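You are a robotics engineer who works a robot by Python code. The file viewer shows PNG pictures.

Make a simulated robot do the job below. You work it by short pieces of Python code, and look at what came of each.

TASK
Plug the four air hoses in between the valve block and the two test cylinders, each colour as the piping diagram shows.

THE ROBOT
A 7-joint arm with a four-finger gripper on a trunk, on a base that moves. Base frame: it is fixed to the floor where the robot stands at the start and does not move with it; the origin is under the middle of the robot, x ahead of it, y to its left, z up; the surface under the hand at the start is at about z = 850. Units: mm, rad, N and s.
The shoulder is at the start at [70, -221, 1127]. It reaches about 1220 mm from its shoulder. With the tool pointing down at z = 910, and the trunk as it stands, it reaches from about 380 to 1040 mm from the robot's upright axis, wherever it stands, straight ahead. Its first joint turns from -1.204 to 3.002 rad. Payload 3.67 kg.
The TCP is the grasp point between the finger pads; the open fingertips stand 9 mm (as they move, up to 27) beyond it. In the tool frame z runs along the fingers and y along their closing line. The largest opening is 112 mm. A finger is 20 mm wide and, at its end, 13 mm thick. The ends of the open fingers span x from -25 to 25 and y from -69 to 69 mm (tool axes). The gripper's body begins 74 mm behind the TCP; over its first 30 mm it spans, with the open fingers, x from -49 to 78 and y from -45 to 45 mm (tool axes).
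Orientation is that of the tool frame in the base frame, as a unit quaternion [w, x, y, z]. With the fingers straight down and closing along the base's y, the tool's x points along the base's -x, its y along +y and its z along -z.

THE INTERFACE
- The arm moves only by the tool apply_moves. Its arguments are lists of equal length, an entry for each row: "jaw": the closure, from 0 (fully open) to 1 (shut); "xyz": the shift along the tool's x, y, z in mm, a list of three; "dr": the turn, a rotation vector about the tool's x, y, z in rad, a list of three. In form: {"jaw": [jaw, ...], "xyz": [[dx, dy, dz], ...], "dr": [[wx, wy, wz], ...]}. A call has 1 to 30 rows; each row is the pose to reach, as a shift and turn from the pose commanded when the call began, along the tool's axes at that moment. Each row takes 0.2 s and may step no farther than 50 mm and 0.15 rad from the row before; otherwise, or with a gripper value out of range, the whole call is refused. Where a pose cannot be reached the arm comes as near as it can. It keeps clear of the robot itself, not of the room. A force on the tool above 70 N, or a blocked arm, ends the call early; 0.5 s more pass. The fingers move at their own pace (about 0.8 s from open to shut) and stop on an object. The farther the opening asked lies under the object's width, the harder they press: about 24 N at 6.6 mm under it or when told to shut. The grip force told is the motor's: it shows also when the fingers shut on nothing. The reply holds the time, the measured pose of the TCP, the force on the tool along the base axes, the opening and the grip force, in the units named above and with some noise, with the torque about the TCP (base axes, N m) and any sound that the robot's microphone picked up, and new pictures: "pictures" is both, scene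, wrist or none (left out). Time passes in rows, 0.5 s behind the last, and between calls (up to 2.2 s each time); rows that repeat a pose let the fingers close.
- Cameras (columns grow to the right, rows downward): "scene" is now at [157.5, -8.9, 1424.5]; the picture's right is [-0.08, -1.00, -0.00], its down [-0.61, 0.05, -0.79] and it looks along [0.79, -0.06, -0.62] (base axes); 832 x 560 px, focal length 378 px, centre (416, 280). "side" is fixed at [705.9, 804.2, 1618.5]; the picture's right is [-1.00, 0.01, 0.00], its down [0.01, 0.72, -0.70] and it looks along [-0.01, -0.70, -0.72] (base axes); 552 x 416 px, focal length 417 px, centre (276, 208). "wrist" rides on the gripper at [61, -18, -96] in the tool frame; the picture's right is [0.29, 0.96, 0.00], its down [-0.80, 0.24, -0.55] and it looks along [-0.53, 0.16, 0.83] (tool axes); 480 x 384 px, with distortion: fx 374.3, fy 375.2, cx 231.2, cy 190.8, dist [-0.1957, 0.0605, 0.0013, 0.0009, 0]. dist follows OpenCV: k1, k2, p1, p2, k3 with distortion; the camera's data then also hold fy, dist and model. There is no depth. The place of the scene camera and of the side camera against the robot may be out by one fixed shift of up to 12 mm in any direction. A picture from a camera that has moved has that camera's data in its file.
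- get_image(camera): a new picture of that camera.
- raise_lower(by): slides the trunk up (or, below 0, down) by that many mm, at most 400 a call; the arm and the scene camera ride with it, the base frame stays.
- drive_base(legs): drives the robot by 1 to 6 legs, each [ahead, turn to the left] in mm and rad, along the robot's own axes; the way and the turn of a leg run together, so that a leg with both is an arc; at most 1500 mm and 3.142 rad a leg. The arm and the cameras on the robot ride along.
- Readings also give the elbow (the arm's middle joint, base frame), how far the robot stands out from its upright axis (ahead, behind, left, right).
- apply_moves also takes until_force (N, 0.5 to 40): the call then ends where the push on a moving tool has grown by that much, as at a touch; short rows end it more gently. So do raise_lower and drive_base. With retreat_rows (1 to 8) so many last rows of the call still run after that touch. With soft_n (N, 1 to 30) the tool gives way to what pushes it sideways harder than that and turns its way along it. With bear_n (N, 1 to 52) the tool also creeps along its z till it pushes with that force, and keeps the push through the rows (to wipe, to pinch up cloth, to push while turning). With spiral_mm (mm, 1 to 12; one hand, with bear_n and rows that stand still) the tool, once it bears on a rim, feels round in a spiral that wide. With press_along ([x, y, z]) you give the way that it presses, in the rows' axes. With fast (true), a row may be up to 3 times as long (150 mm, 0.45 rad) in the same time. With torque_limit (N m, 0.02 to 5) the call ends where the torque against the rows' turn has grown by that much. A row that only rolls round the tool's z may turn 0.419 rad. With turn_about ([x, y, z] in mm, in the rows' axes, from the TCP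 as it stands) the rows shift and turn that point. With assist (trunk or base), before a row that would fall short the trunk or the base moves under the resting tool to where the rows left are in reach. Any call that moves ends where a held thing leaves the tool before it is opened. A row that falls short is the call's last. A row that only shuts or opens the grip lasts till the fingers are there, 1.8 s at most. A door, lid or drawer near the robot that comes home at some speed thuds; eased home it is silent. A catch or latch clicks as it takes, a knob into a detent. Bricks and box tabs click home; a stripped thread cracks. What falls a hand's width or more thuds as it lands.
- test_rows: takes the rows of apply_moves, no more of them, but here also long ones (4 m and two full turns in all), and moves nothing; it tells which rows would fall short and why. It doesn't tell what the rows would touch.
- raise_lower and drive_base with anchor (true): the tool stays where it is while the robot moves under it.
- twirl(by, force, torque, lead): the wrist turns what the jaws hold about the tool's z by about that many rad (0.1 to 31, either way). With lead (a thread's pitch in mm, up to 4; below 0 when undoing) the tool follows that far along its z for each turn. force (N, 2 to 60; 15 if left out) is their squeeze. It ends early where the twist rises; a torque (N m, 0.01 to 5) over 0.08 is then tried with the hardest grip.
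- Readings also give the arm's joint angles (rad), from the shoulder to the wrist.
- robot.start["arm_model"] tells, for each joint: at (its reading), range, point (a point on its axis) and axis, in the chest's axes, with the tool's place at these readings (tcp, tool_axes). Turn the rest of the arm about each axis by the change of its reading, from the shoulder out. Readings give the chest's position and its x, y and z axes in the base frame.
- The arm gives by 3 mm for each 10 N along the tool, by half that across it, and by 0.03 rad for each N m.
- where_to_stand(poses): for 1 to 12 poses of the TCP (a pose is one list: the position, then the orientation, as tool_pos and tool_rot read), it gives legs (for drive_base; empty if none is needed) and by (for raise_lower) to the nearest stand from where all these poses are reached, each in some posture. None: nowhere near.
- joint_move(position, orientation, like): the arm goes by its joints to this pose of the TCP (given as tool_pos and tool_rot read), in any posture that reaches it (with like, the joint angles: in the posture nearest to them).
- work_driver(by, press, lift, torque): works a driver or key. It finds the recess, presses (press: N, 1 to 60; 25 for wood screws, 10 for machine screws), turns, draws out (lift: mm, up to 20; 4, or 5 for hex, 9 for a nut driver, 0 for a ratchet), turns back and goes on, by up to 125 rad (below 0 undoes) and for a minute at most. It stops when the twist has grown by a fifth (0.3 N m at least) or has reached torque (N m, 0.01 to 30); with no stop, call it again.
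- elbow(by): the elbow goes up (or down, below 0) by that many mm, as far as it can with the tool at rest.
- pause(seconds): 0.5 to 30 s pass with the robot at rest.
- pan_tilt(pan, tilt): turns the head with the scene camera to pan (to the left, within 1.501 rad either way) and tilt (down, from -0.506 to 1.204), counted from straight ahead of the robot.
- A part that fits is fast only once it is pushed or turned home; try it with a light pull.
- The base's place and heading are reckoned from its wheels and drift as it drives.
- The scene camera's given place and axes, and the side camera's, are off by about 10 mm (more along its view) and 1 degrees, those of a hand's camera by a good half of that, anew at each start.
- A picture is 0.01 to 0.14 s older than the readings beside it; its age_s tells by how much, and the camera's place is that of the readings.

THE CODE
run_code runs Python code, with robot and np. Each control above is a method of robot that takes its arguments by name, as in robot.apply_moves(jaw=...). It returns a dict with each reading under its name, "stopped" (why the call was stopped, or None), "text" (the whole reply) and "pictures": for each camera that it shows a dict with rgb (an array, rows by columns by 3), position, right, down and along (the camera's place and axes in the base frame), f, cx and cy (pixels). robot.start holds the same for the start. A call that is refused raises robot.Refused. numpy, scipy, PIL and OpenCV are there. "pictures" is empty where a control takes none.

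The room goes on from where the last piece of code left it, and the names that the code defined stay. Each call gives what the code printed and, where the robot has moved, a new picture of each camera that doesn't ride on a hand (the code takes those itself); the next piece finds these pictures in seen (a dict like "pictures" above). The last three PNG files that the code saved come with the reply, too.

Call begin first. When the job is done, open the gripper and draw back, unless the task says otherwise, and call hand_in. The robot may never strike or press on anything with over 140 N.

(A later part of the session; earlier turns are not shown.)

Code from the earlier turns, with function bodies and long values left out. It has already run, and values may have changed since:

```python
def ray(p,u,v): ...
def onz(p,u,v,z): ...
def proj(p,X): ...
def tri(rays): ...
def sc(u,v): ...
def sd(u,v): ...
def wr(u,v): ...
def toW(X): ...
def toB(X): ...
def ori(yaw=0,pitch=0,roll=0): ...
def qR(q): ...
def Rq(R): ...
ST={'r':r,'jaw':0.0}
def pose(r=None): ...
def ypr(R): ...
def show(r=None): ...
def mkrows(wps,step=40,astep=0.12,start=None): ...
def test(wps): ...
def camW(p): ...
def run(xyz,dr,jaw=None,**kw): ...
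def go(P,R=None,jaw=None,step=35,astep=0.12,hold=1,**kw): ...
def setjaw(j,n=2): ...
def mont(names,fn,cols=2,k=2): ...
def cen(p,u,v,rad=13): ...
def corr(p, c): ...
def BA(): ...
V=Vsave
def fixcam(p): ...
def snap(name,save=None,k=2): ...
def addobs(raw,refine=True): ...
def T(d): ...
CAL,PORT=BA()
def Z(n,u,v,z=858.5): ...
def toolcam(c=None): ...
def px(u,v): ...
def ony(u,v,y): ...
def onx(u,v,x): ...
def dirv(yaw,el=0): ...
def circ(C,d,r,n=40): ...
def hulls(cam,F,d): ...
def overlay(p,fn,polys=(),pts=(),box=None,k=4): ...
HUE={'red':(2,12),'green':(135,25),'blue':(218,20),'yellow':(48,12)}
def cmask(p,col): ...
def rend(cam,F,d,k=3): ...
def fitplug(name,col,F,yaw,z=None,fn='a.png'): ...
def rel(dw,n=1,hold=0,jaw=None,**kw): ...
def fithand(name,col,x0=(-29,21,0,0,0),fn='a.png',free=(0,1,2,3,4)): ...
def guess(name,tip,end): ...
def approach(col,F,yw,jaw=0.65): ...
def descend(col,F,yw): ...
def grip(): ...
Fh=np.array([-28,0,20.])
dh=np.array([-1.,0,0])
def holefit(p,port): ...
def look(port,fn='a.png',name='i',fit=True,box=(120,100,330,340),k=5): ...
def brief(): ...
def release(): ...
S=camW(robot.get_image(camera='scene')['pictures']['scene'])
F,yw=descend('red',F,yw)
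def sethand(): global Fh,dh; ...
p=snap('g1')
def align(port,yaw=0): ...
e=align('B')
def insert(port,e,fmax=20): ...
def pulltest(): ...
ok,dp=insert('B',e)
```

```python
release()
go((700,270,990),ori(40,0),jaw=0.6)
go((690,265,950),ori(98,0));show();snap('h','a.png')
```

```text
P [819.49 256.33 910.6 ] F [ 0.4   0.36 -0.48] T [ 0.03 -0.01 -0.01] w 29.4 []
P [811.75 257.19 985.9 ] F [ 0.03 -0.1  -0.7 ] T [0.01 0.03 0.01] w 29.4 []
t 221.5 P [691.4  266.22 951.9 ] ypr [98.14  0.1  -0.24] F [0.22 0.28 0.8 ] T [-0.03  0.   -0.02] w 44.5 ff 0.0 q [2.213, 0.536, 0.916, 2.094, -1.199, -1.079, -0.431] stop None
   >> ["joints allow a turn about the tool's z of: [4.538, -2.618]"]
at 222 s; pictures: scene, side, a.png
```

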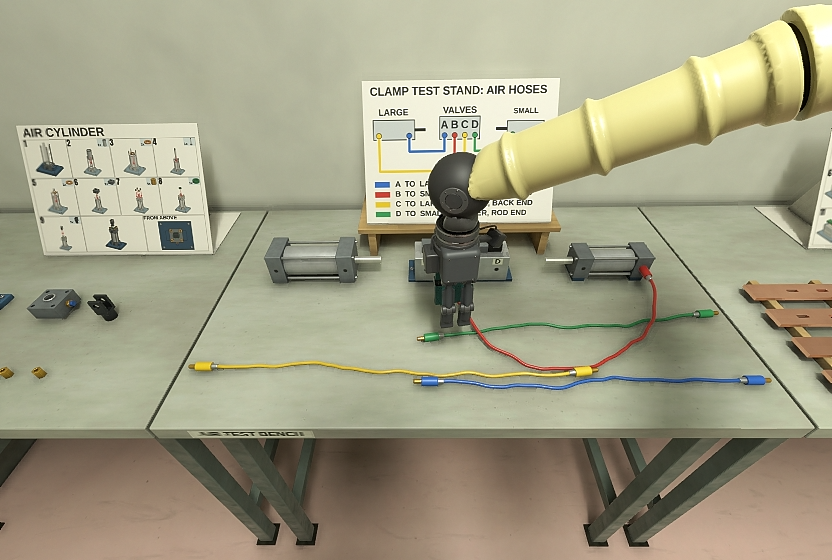

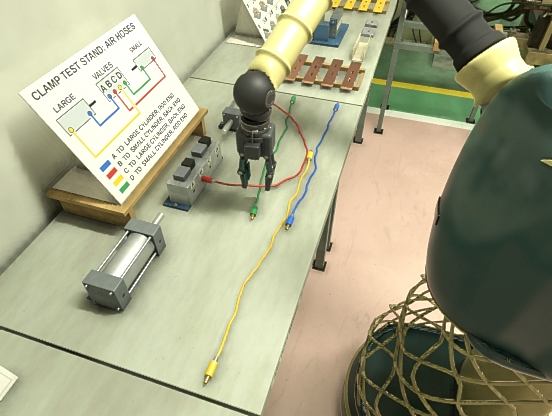

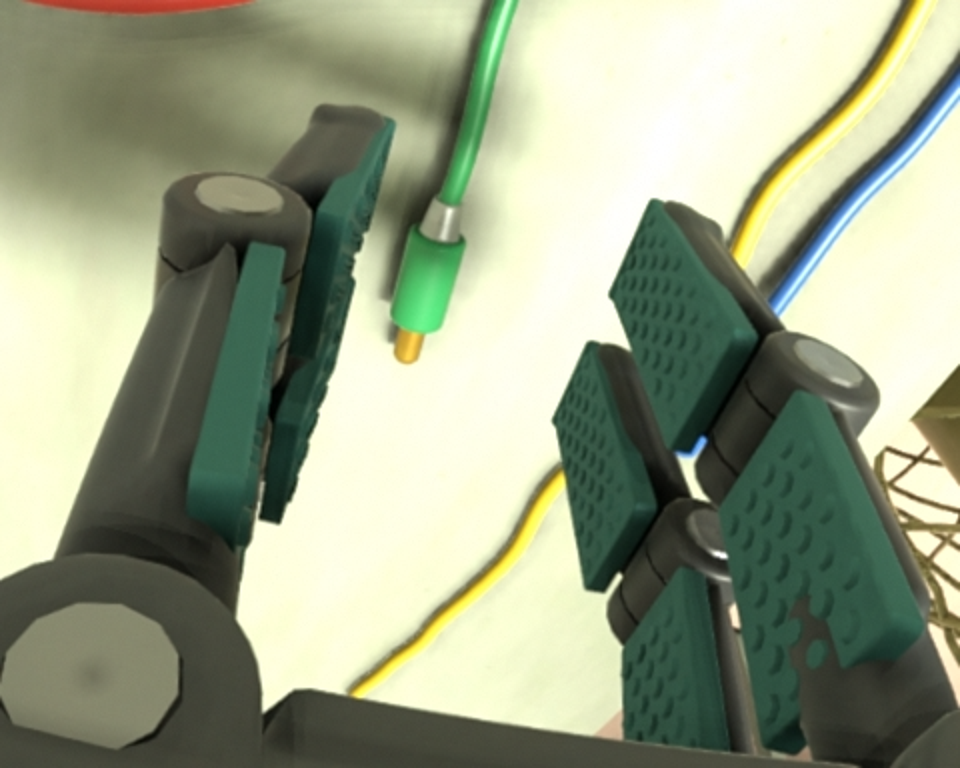

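```python
HUE['green']=(135,16)
F,yw=guess('h',(406,363),(451,202));F,yw=fitplug('h','green',F,yw)
F,yw=approach('green',F,yw)
F,yw=descend('green',F,yw)
sethand();grip()
rel((0,0,12),n=2,hold=1)
print(test([((712,820,890),ori(90))]))
go((712,550,892),ori(90,0),step=12,until_force=5);show()
```

```text
len 53.07505607764591
fit h [689.83 314.59 858.5 ] 99.65551796181568 in tool [-48.11  -4.61  93.31]
fit h [688.71 312.93 858.5 ] 99.925386097443 in tool [-27.38   0.05  41.54]
t 226.9 P [693.31 285.97 877.8 ] ypr [99.68  0.07  0.09] F [0.13 0.25 1.4 ] T [ 0.    0.03 -0.01] w 39.7 ff 0.1 q [2.115, 0.463, 0.873, 2.073, -1.295, -0.99, -0.384] stop stopped in row 10: the force on the tool changed by as much as was asked; the commanded pose now lies on the row's line, as far along as the tool got
   >> ["joints allow a turn about the tool's z of: [4.538, -2.618]", "stopped in row 10: the force on the tool changed by as much as was asked; the commanded pose now lies on the row's line, as far along as the tool got"]
fit h2 [688.9  313.67 856.5 ] 100.01171767630038 in tool [-29.27   0.04  20.04]
t 229.6 P [693.6  287.01 878.1 ] ypr [100.09   0.08   0.09] F [ 0.28 -0.86 -0.5 ] T [0.02 0.04 0.  ] w 16.2 ff 23.7 q [2.115, 0.463, 0.873, 2.075, -1.293, -0.99, -0.393] stop None
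   >> ['mean force: [-0.04, 0.04, 0.0]', "joints allow a turn about the tool's z of: [4.538, -2.618]"]
would fall short: row 2 (row 2: joint 2 at its end (1 is at the shoulder); short by 6.0 mm and 0.0 rad; no clear posture reaches the last pose from here; it does with the base 100.0 mm ahead and 0.0 to the left; it does with the tool turned by [-0.087, -0.244, 0.0] rad about the base axes; with assist the robot looks for a place from which the rows are in reach)
t 242.2 P [713.66 550.11 889.7 ] ypr [90.14  0.03 -0.16] F [-0.38 -0.44  1.1 ] T [-0.04 -0.01  0.02] w 16.2 ff 24.1 q [2.028, 0.0, 1.042, 1.696, -1.117, -1.045, -0.126] stop None
   >> ["joints allow a turn about the tool's z of: [2.618, -2.967]"]
at 242 s; pictures: scene, side, b.png, a.png
```

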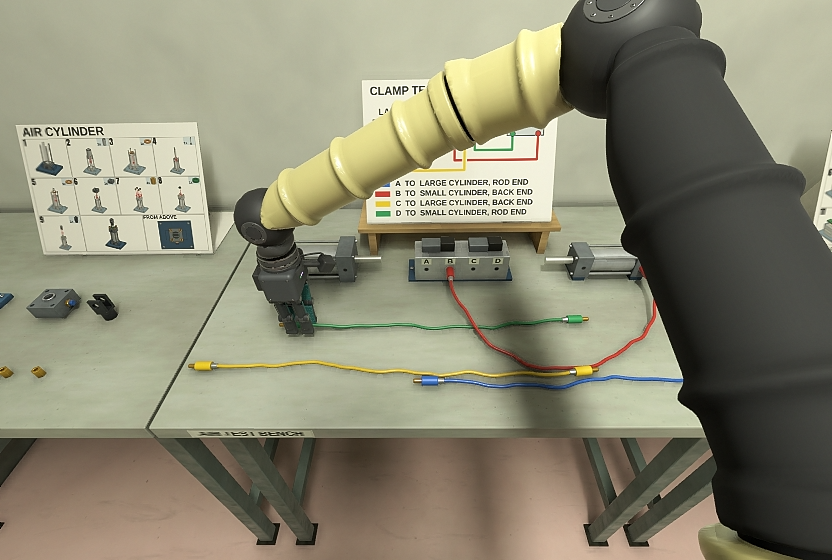

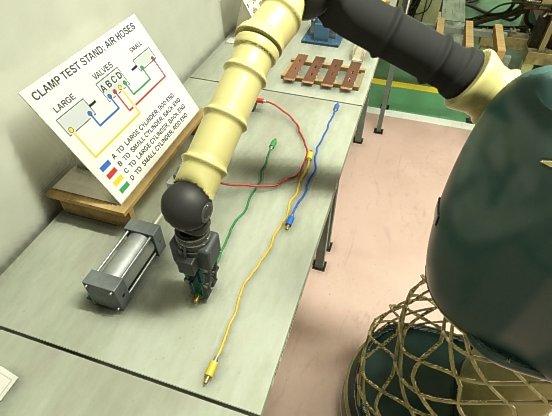

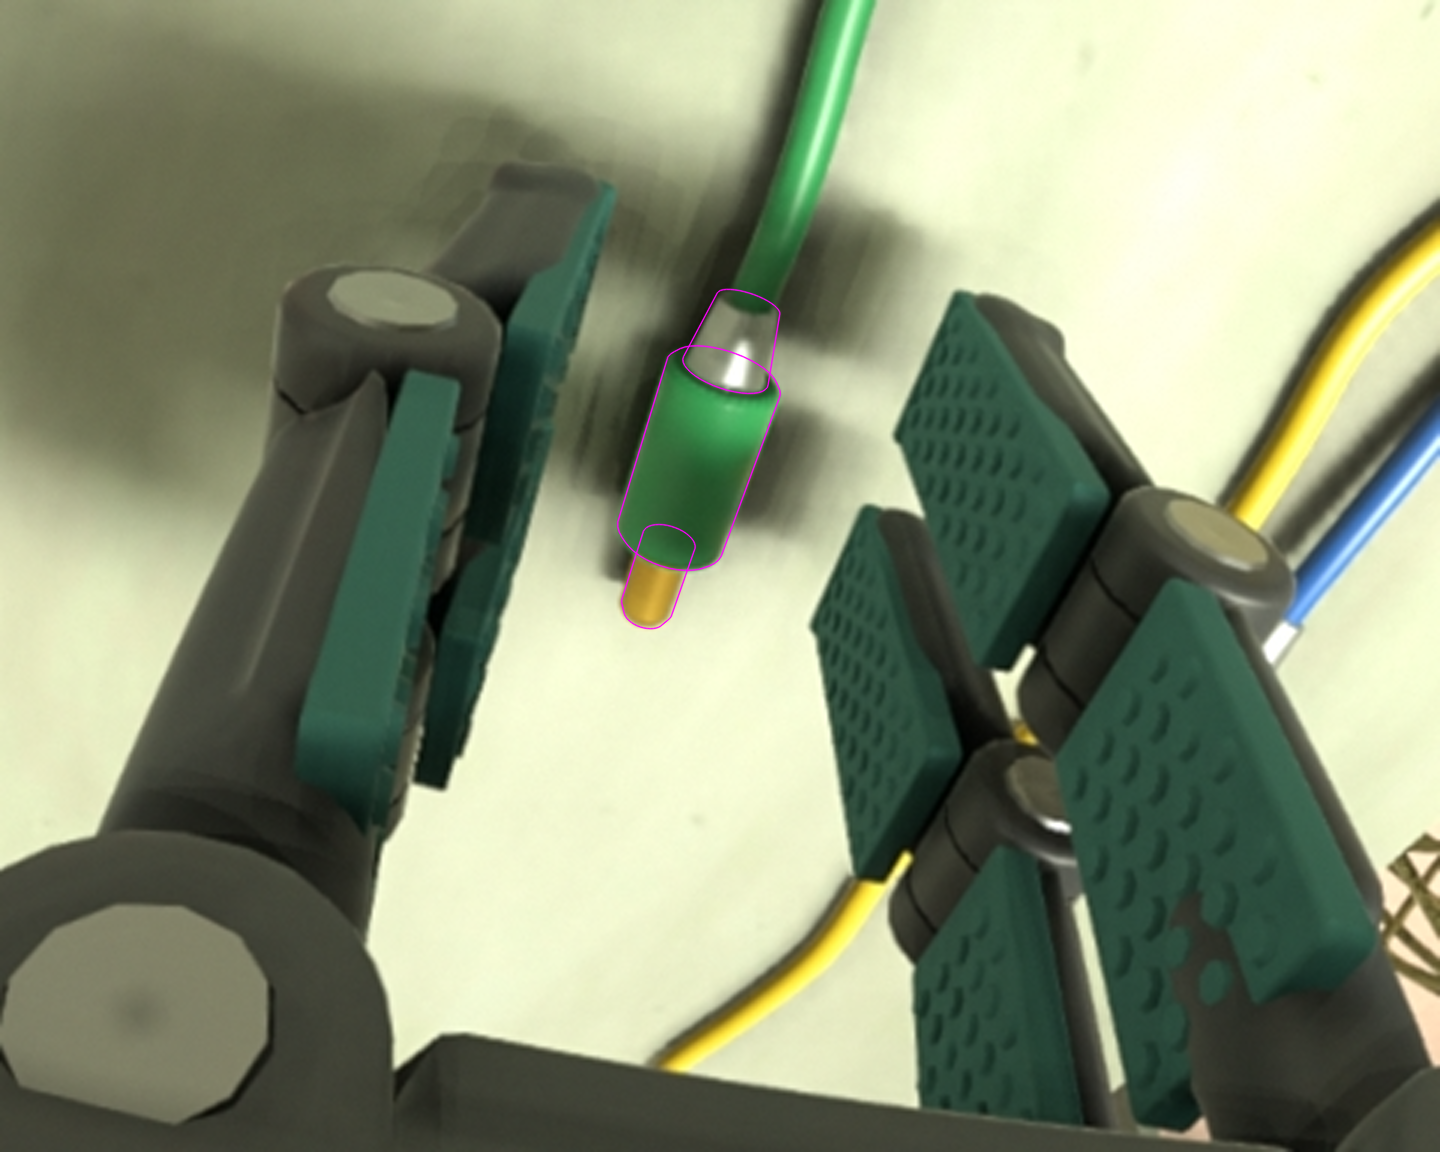

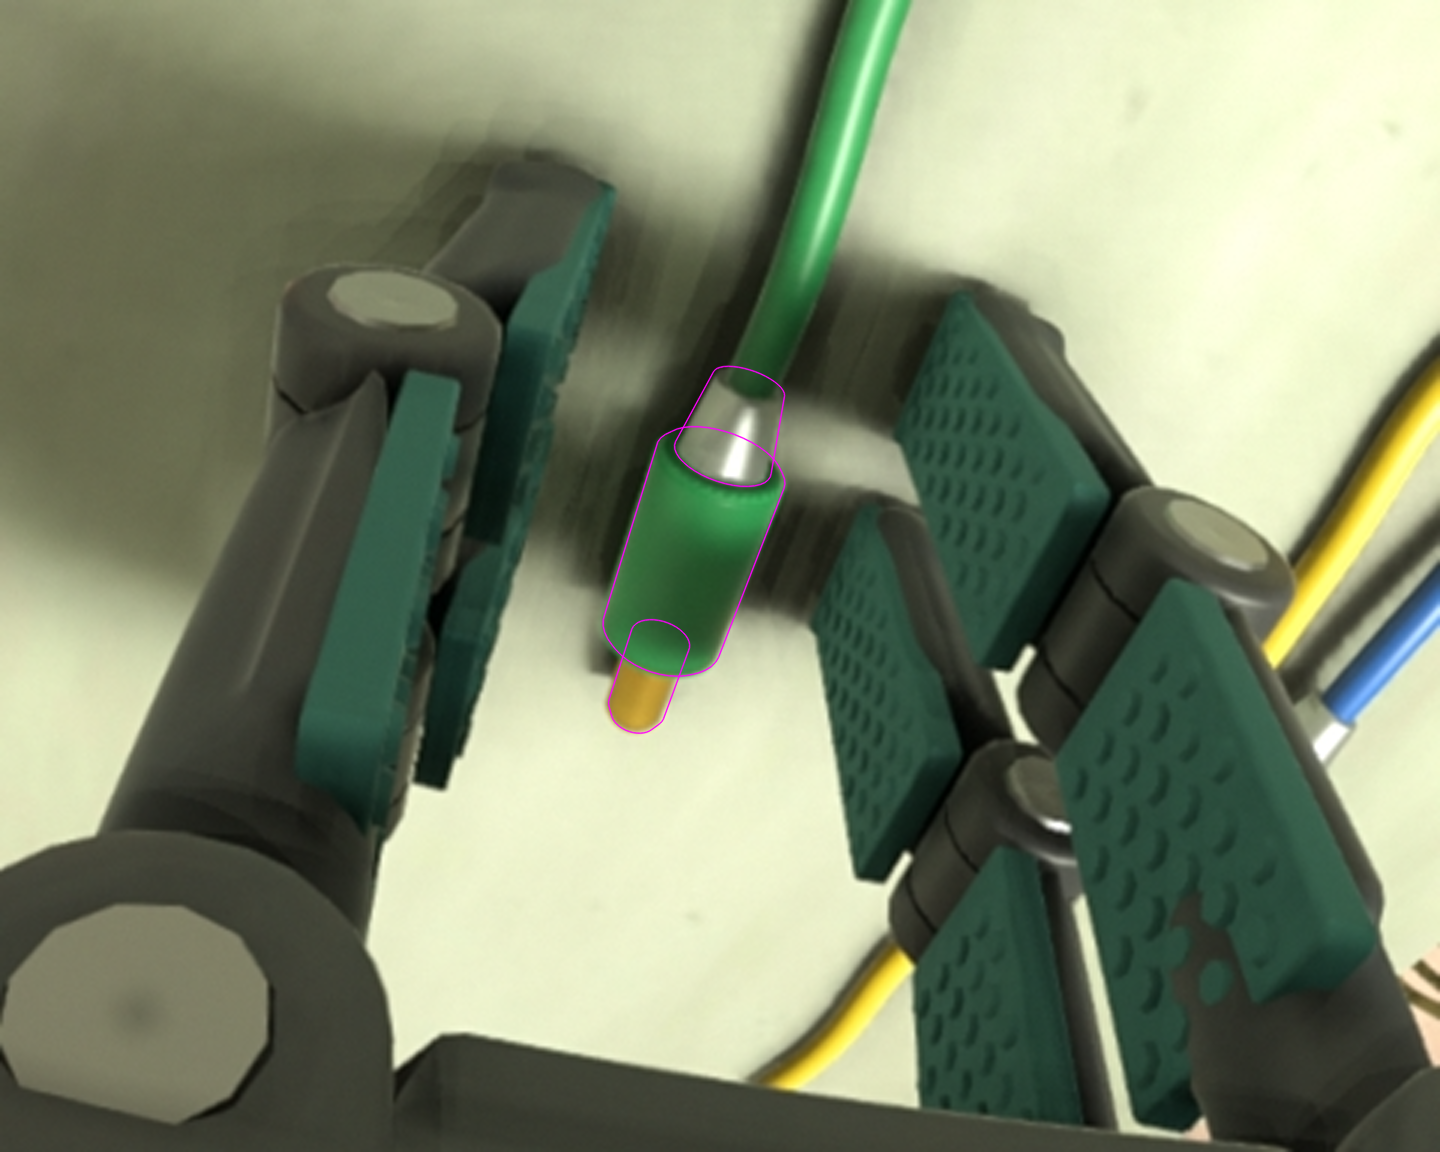

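```python
print(test([((700,790,890),ori(90)),((700,790,876),ori(90)),((700,790,980),ori(90))]))
go((700,785,890),ori(90,0),step=12,until_force=5);show()
```

```text
every row is in reach
t 252.1 P [700.95 785.25 888.3 ] ypr [89.72 -0.24  0.45] F [ 0.5  -0.26 -1.4 ] T [-0.02 -0.02 -0.01] w 16.2 ff 23.8 q [1.906, -0.412, 1.131, 1.162, -1.019, -1.21, -0.168] stop None
   >> ["joints allow a turn about the tool's z of: [3.142, -2.793]"]
at 252 s; pictures: scene, side
```

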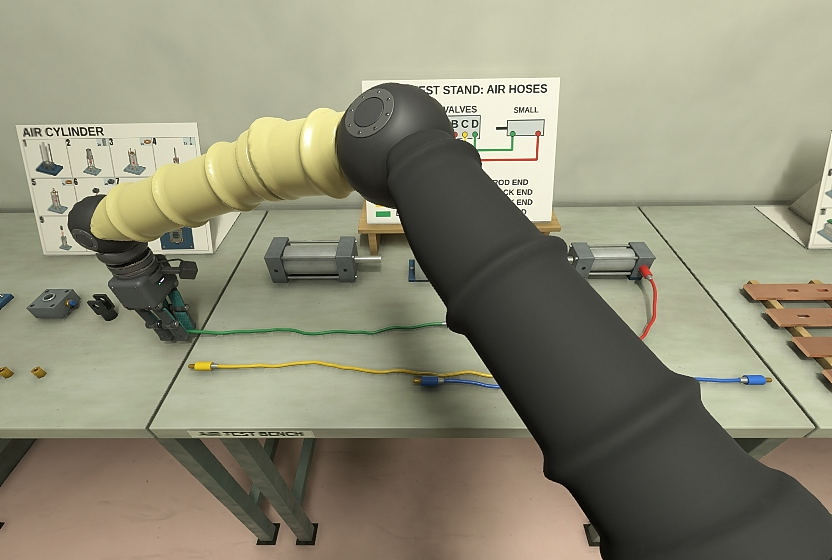

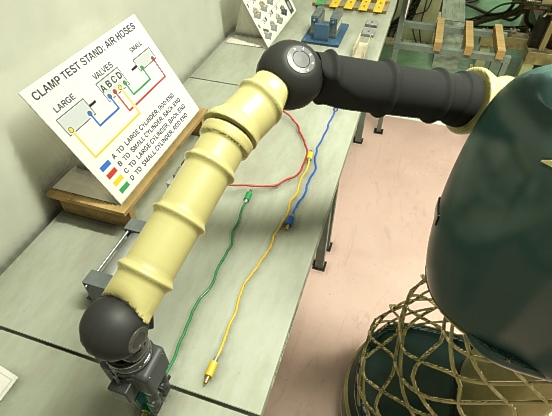

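```python
rel((0,0,-14),n=14,until_force=3);show()
rel((0,0,1),n=1)
setjaw(0.62);brief()
rel((0,-8,95),n=6,hold=1);brief()
go((720,450,1000),ori(0,0),step=40)
go((715,300,950),ori(-88,0),step=40);show()
snap('h','a.png');
```

```text
t 255.2 P [698.89 784.16 877.6 ] ypr [89.72 -0.24  0.45] F [-0.34  0.41  0.9 ] T [ 0.02 -0.   -0.01] w 16.2 ff 23.8 q [1.883, -0.412, 1.134, 1.161, -1.047, -1.208, -0.157] stop stopped in row 13: the force on the tool changed by as much as was asked; the commanded pose now lies on the row's line, as far along as the tool got
   >> ["joints allow a turn about the tool's z of: [3.142, -2.793]", "stopped in row 13: the force on the tool changed by as much as was asked; the commanded pose now lies on the row's line, as far along as the tool got"]
P [700.61 785.35 877.2 ] F [ 0.15 -0.01 -0.13] T [ 0.03  0.02 -0.02] w 42.4 []
P [699.53 777.01 972.4 ] F [-0.25  0.44  0.9 ] T [-0.01 -0.   -0.01] w 42.4 []
t 265.3 P [715.23 298.75 949.5 ] ypr [-87.73  -0.12  -0.34] F [-0.   -0.32  0.4 ] T [-0.02 -0.02  0.03] w 42.4 ff 0.0 q [2.534, 0.045, 0.45, 2.011, -0.482, -0.646, 2.288] stop None
   >> ["joints allow a turn about the tool's z of: [1.222, -5.934]"]
at 266 s; pictures: scene, side, a.png
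```

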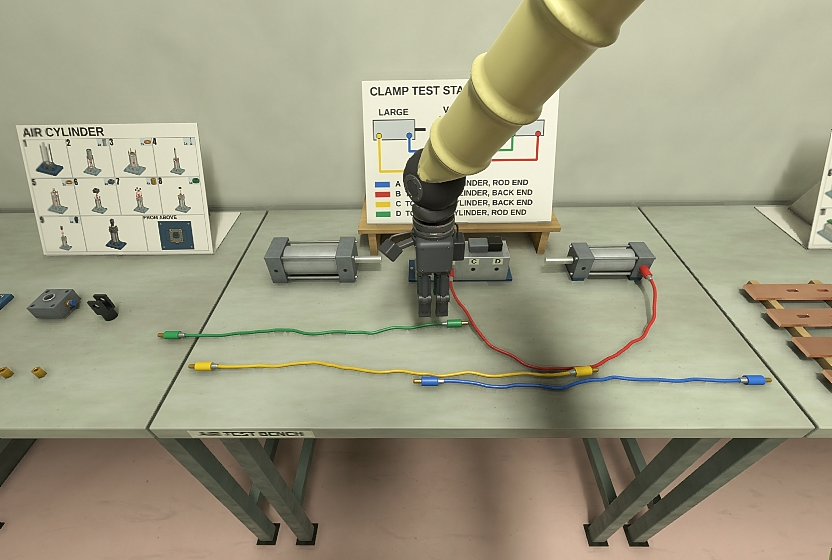

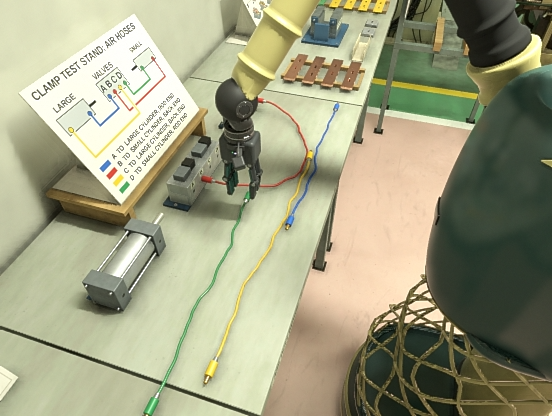

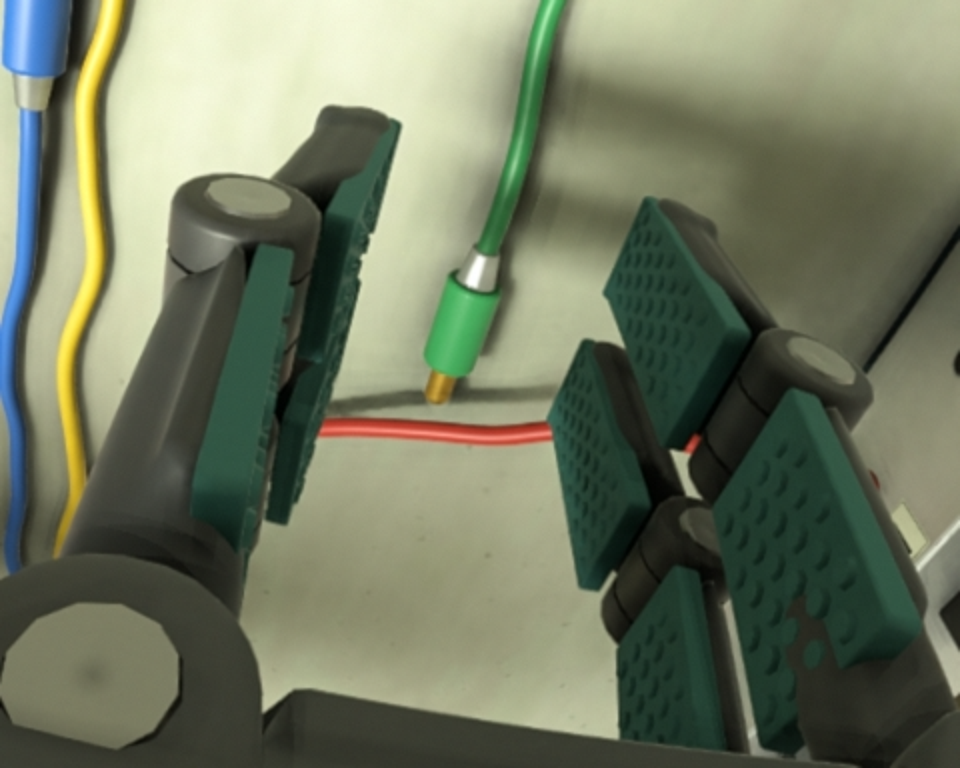

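```python
F,yw=guess('h',(436,404),(488,252));F,yw=fitplug('h','green',F,yw)
print([Z('h',u,v,875) for u,v in[(340,428),(440,432),(540,432)]])
F,yw=approach('green',F,yw,jaw=0.7)
```

```text
len 53.343264813920555
fit h [725.39 241.39 858.5 ] -86.91964261558425 in tool [-58.09   8.36  91.12]
[array([699.79, 219.08, 875.  ]), array([727.82, 227.54, 875.  ]), array([755.27, 237.24, 875.  ])]
fit h [726.06 240.52 858.5 ] -87.29204396372268 in tool [-28.55   0.88  41.12]
at 268 s; pictures: scene, side, a.png, b.png
```

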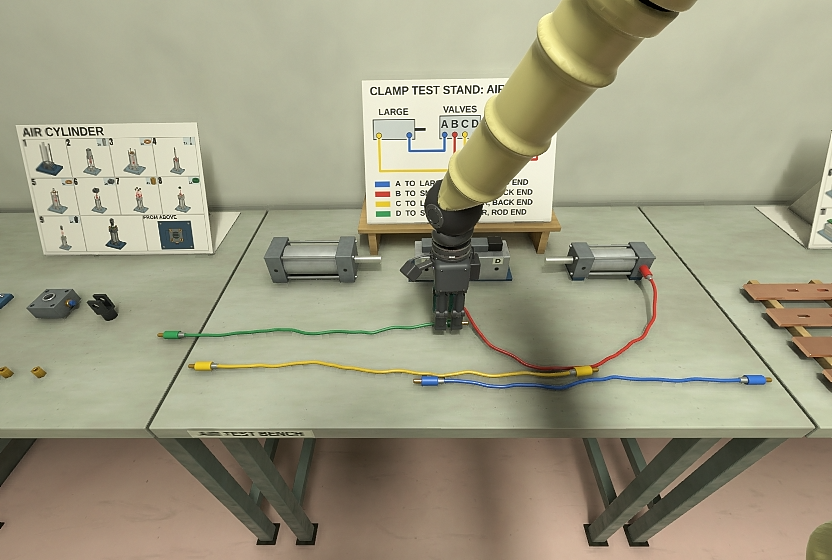

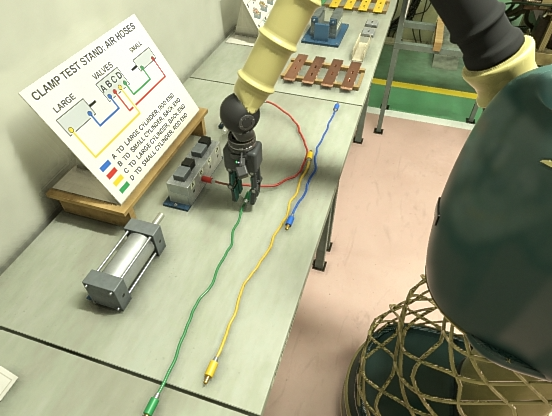

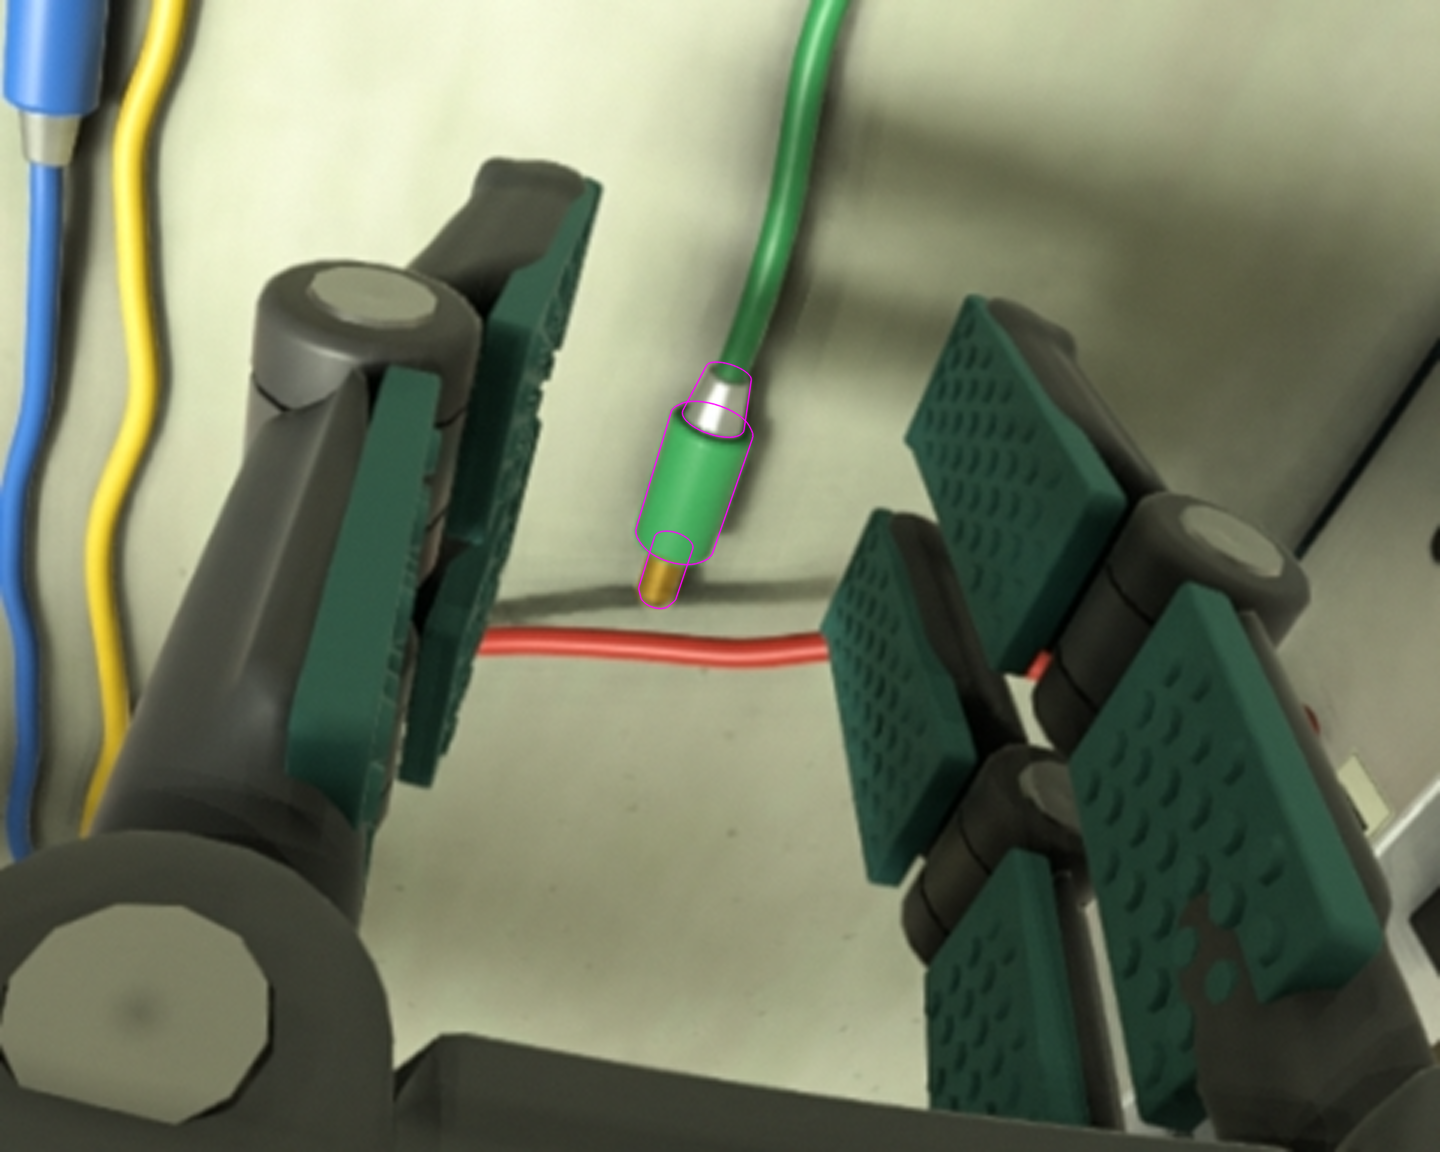

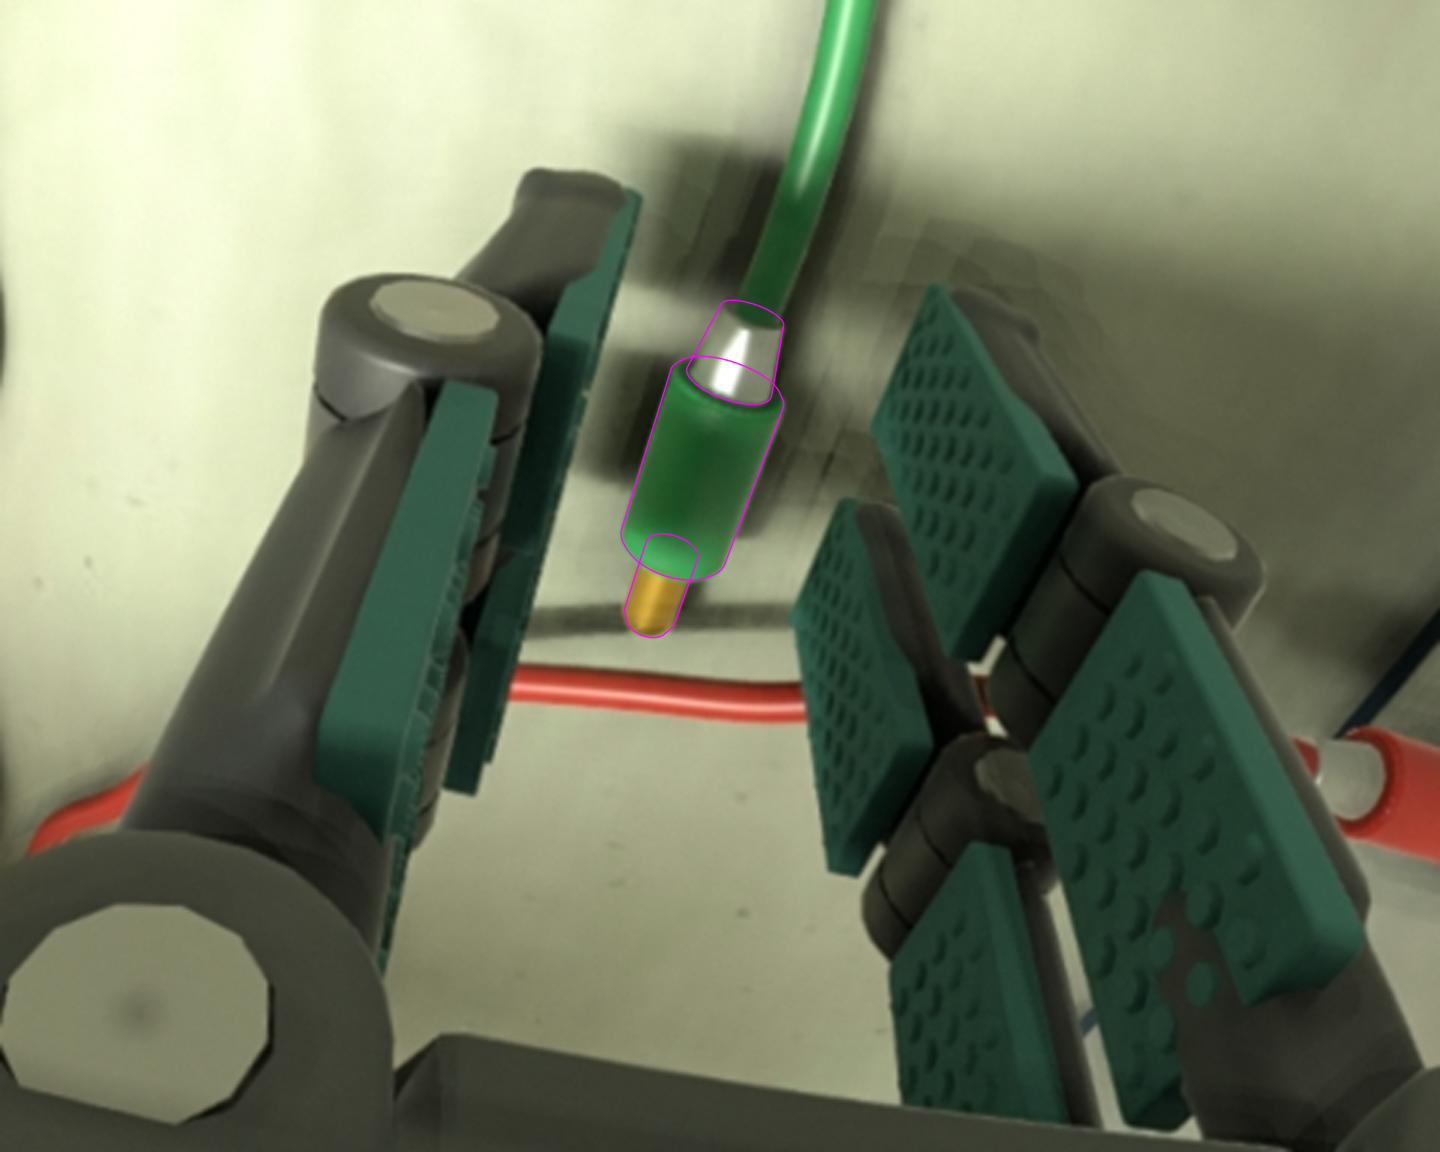

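```python
F,yw=descend('green',F,yw)
sethand();grip()
rel((0,12,4),n=3);rel((0,2,55),n=5,hold=1)
go((740,60,935),ori(-80,0),step=14)
go((770,-15,925),ori(-35,0),step=12,astep=0.07)
e=align('Sr')
```

```text
t 271.2 P [724.89 269.93 878.3 ] ypr [-87.41  -0.11   0.23] F [-0.51 -0.06  0.5 ] T [-0.02  0.02  0.03] w 33.0 ff 0.0 q [2.433, 0.028, 0.372, 2.016, -0.545, -0.518, 2.279] stop stopped in row 12: the force on the tool changed by as much as was asked; the commanded pose now lies on the row's line, as far along as the tool got
   >> ["joints allow a turn about the tool's z of: [1.222, -5.76]", "stopped in row 12: the force on the tool changed by as much as was asked; the commanded pose now lies on the row's line, as far along as the tool got"]
fit h2 [724.87 241.63 858.1 ] -87.30167891115637 in tool [-27.97  -1.26  19.94]
t 274.0 P [723.85 269.91 877.5 ] ypr [-86.84  -0.11   0.23] F [0.25 0.19 0.  ] T [-0.01  0.05  0.02] w 15.8 ff 23.3 q [2.433, 0.03, 0.372, 2.018, -0.546, -0.518, 2.272] stop None
   >> ['mean force: [-0.05, -0.1, -0.04]', "joints allow a turn about the tool's z of: [1.222, -5.76]"]
t 285.9 P [784.88 -26.1  908.7 ] ypr [-0.1  -0.1  -0.13] F [ 0.16 -0.16 -0.5 ] T [ 0.01  0.01 -0.01] w 15.8 ff 24.0 q [2.414, 0.716, 0.367, 1.887, -1.052, -0.932, 0.616] stop None
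   >> ["joints allow a turn about the tool's z of: [3.84, -3.665]"]
hole [850.35 -26.55 888.4 ] hole-tip [22.67  0.44 -0.33]
hole [850.35 -27.8  889.15] hole-tip [11.13  0.39  0.32]
at 288 s; pictures: scene, side, b.png, a.png
```

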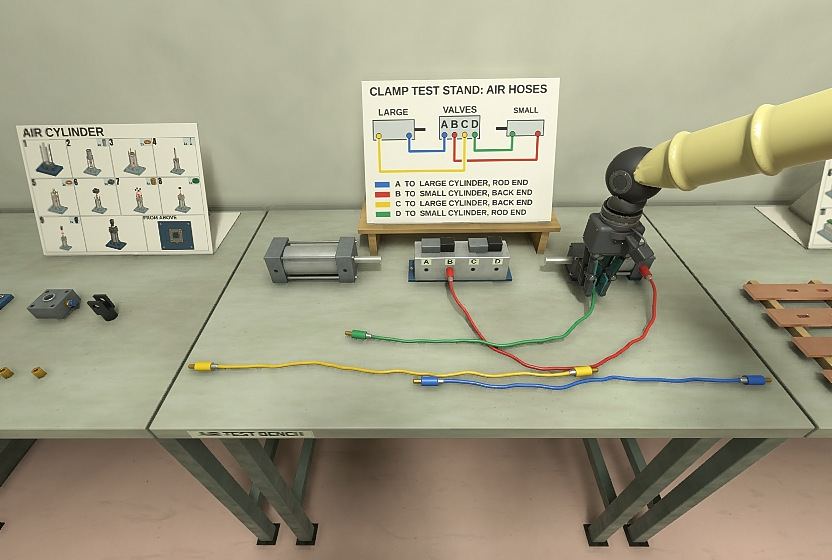

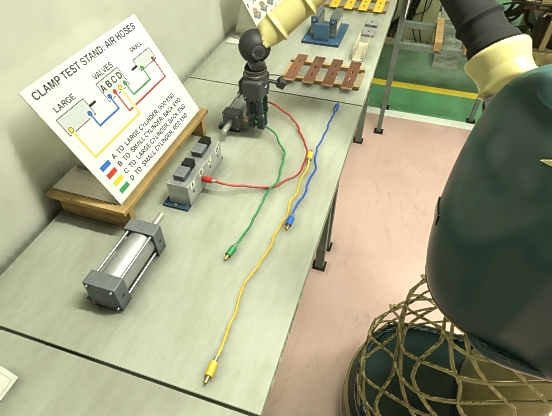

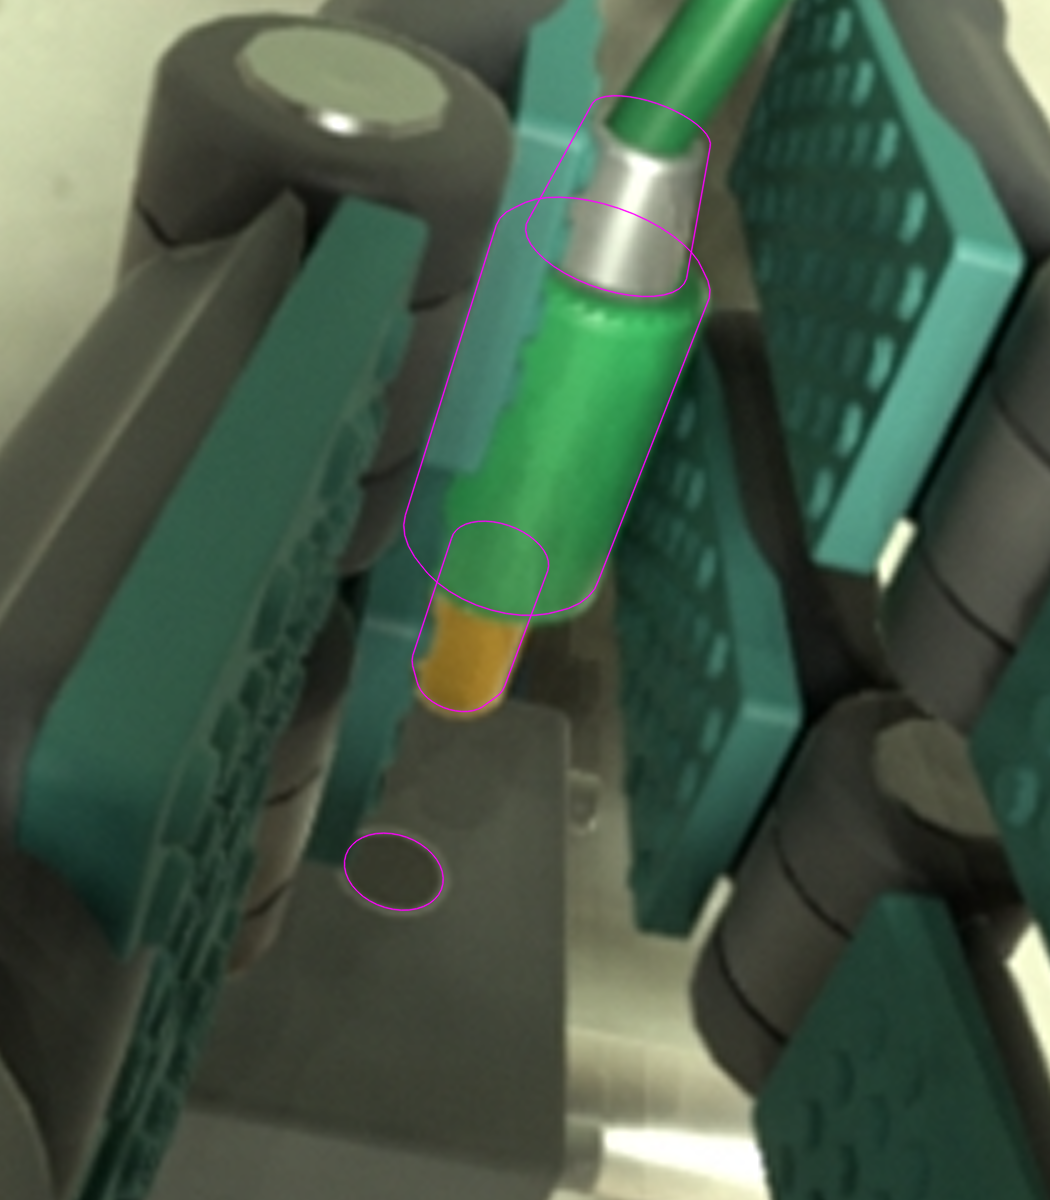

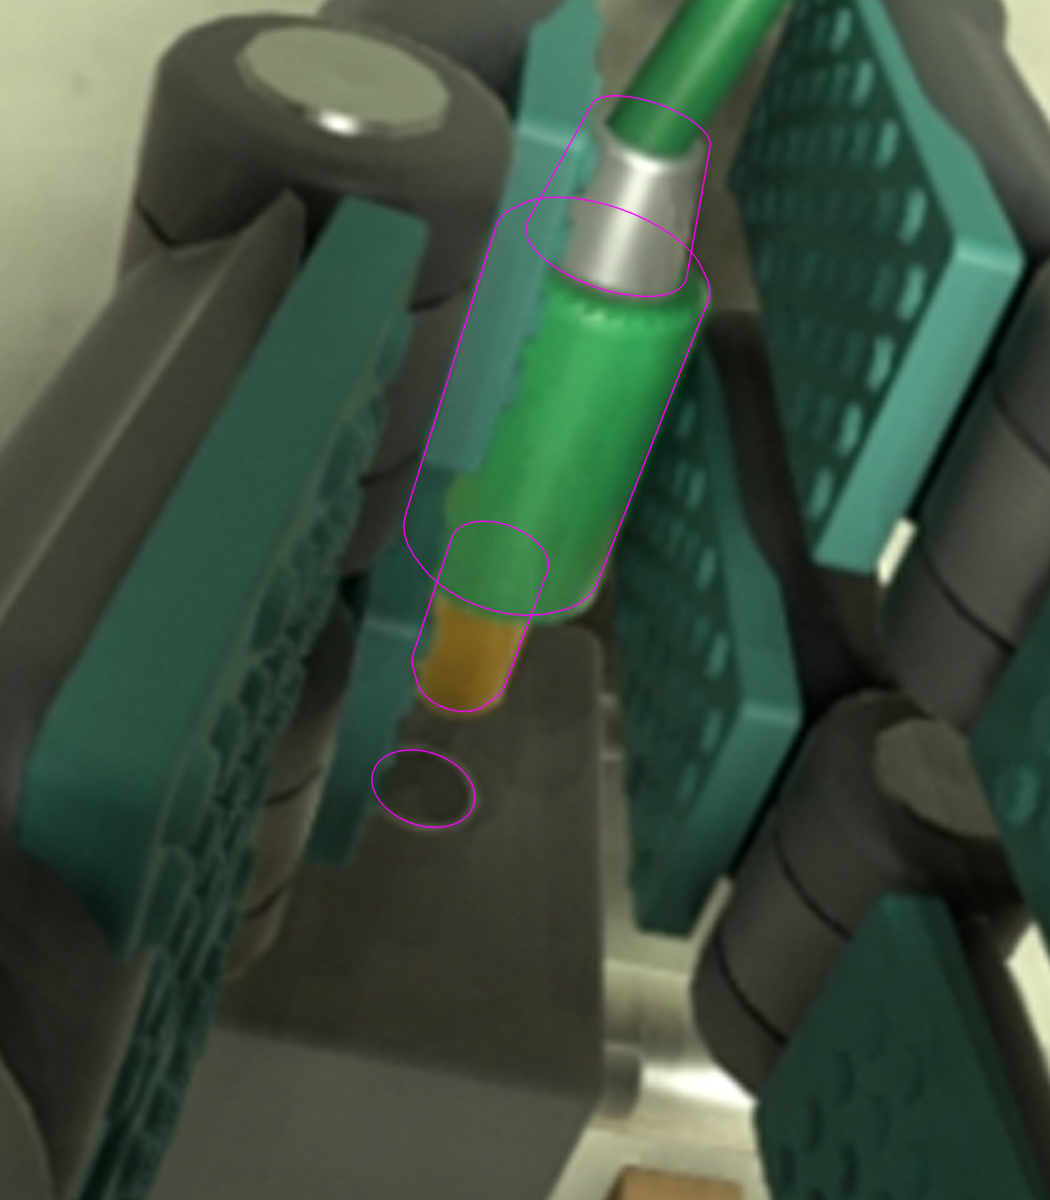

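```python
def plug(port,e):
    ok,dp=insert(port,e)
    good=bool(ok and dp>11 and pulltest())
    look(port,fit=False,fn='b.png');print('good',good)
    if good: release()
    return good
if plug('Sr',e):
    X=onz(S,357,334,858);print(X)
    go((720,250,1000),ori(30,0),jaw=0.6)
    go((X[0]+8,X[1]-35,950),ori(88,0));show();snap('h','a.png')
```

```text
P [804.98 -27.15 909.6 ] F [ 0.04  0.36 -0.09] T [ 0.01 -0.01 -0.02] w 15.8 []
P [807.07 -27.11 910.1 ] F [ 0.03  0.01 -0.61] T [-0.01 -0.    0.  ] w 15.8 []
P [807.58 -26.41 909.8 ] F [-1.37 -0.29  1.05] T [ 0.01  0.   -0.05] w 15.8 []
P [809.78 -27.7  910.6 ] F [-1.97 -1.9   1.29] T [-0.06 -0.03 -0.11] w 15.8 []
P [811.65 -27.62 910.1 ] F [-3.96 -0.06  1.67] T [ 0.02  0.01 -0.03] w 15.8 []
P [812.29 -26.99 910.1 ] F [-2.68 -1.52  1.65] T [-0.04 -0.04 -0.09] w 15.8 []
P [815.06 -27.77 909.6 ] F [-5.11  0.81 -1.05] T [0.05 0.11 0.01] w 15.8 []
P [815.07 -27.14 909.5 ] F [-8.41  0.91  1.12] T [ 0.05  0.14 -0.02] w 15.8 []
P [815.53 -28.25 910.5 ] F [-12.52   0.39   1.06] T [0.01 0.17 0.03] w 15.8 []
P [819.94 -26.61 910.1 ] F [-9.36  0.76 -1.26] T [-0.01  0.24  0.  ] w 15.8 []
P [819.43 -27.3  910.3 ] F [-10.13   0.34   1.25] T [-0.02  0.15  0.01] w 15.8 ['heard: snap']
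P [819.43 -27.3  910.4 ] F [-15.74   0.7   -0.14] T [0.01 0.23 0.  ] w 15.8 []
P [819.62 -27.24 910.5 ] F [-21.84  -0.46   0.71] T [ 0.03  0.29 -0.03] w 15.8 []
snap True depth 12.433334374852052
P [819.31 -27.24 910.  ] F [ 4.31 -1.36 -2.36] T [-0.02  0.03 -0.04] w 15.8 []
pull [ 4.31 -1.36 -2.36] moved -0.3162167405217815
P [819.34 -27.33 910.1 ] F [-0.38  1.79 -1.43] T [0.01 0.06 0.02] w 15.8 []
hole [850.35 -27.51 888.68] hole-tip [-12.07   0.26  -1.25]
good True
P [819.74 -27.62 910.4 ] F [-0.09  0.51 -0.17] T [-0.01 -0.    0.02] w 29.6 []
P [812.59 -28.26 984.4 ] F [-0.1  -0.66 -0.3 ] T [ 0.01 -0.04 -0.01] w 29.6 []
[685.19 436.04 858.  ]
t 318.3 P [692.17 400.4  950.  ] ypr [88.01 -0.48 -0.08] F [-0.28  0.54 -0.1 ] T [-0.03 -0.01 -0.02] w 44.4 ff 0.1 q [2.21, 0.248, 0.953, 1.958, -1.073, -1.009, -0.173] stop None
   >> ["joints allow a turn about the tool's z of: [3.316, -2.967]"]
at 319 s; pictures: scene, side, b.png, a.png
```

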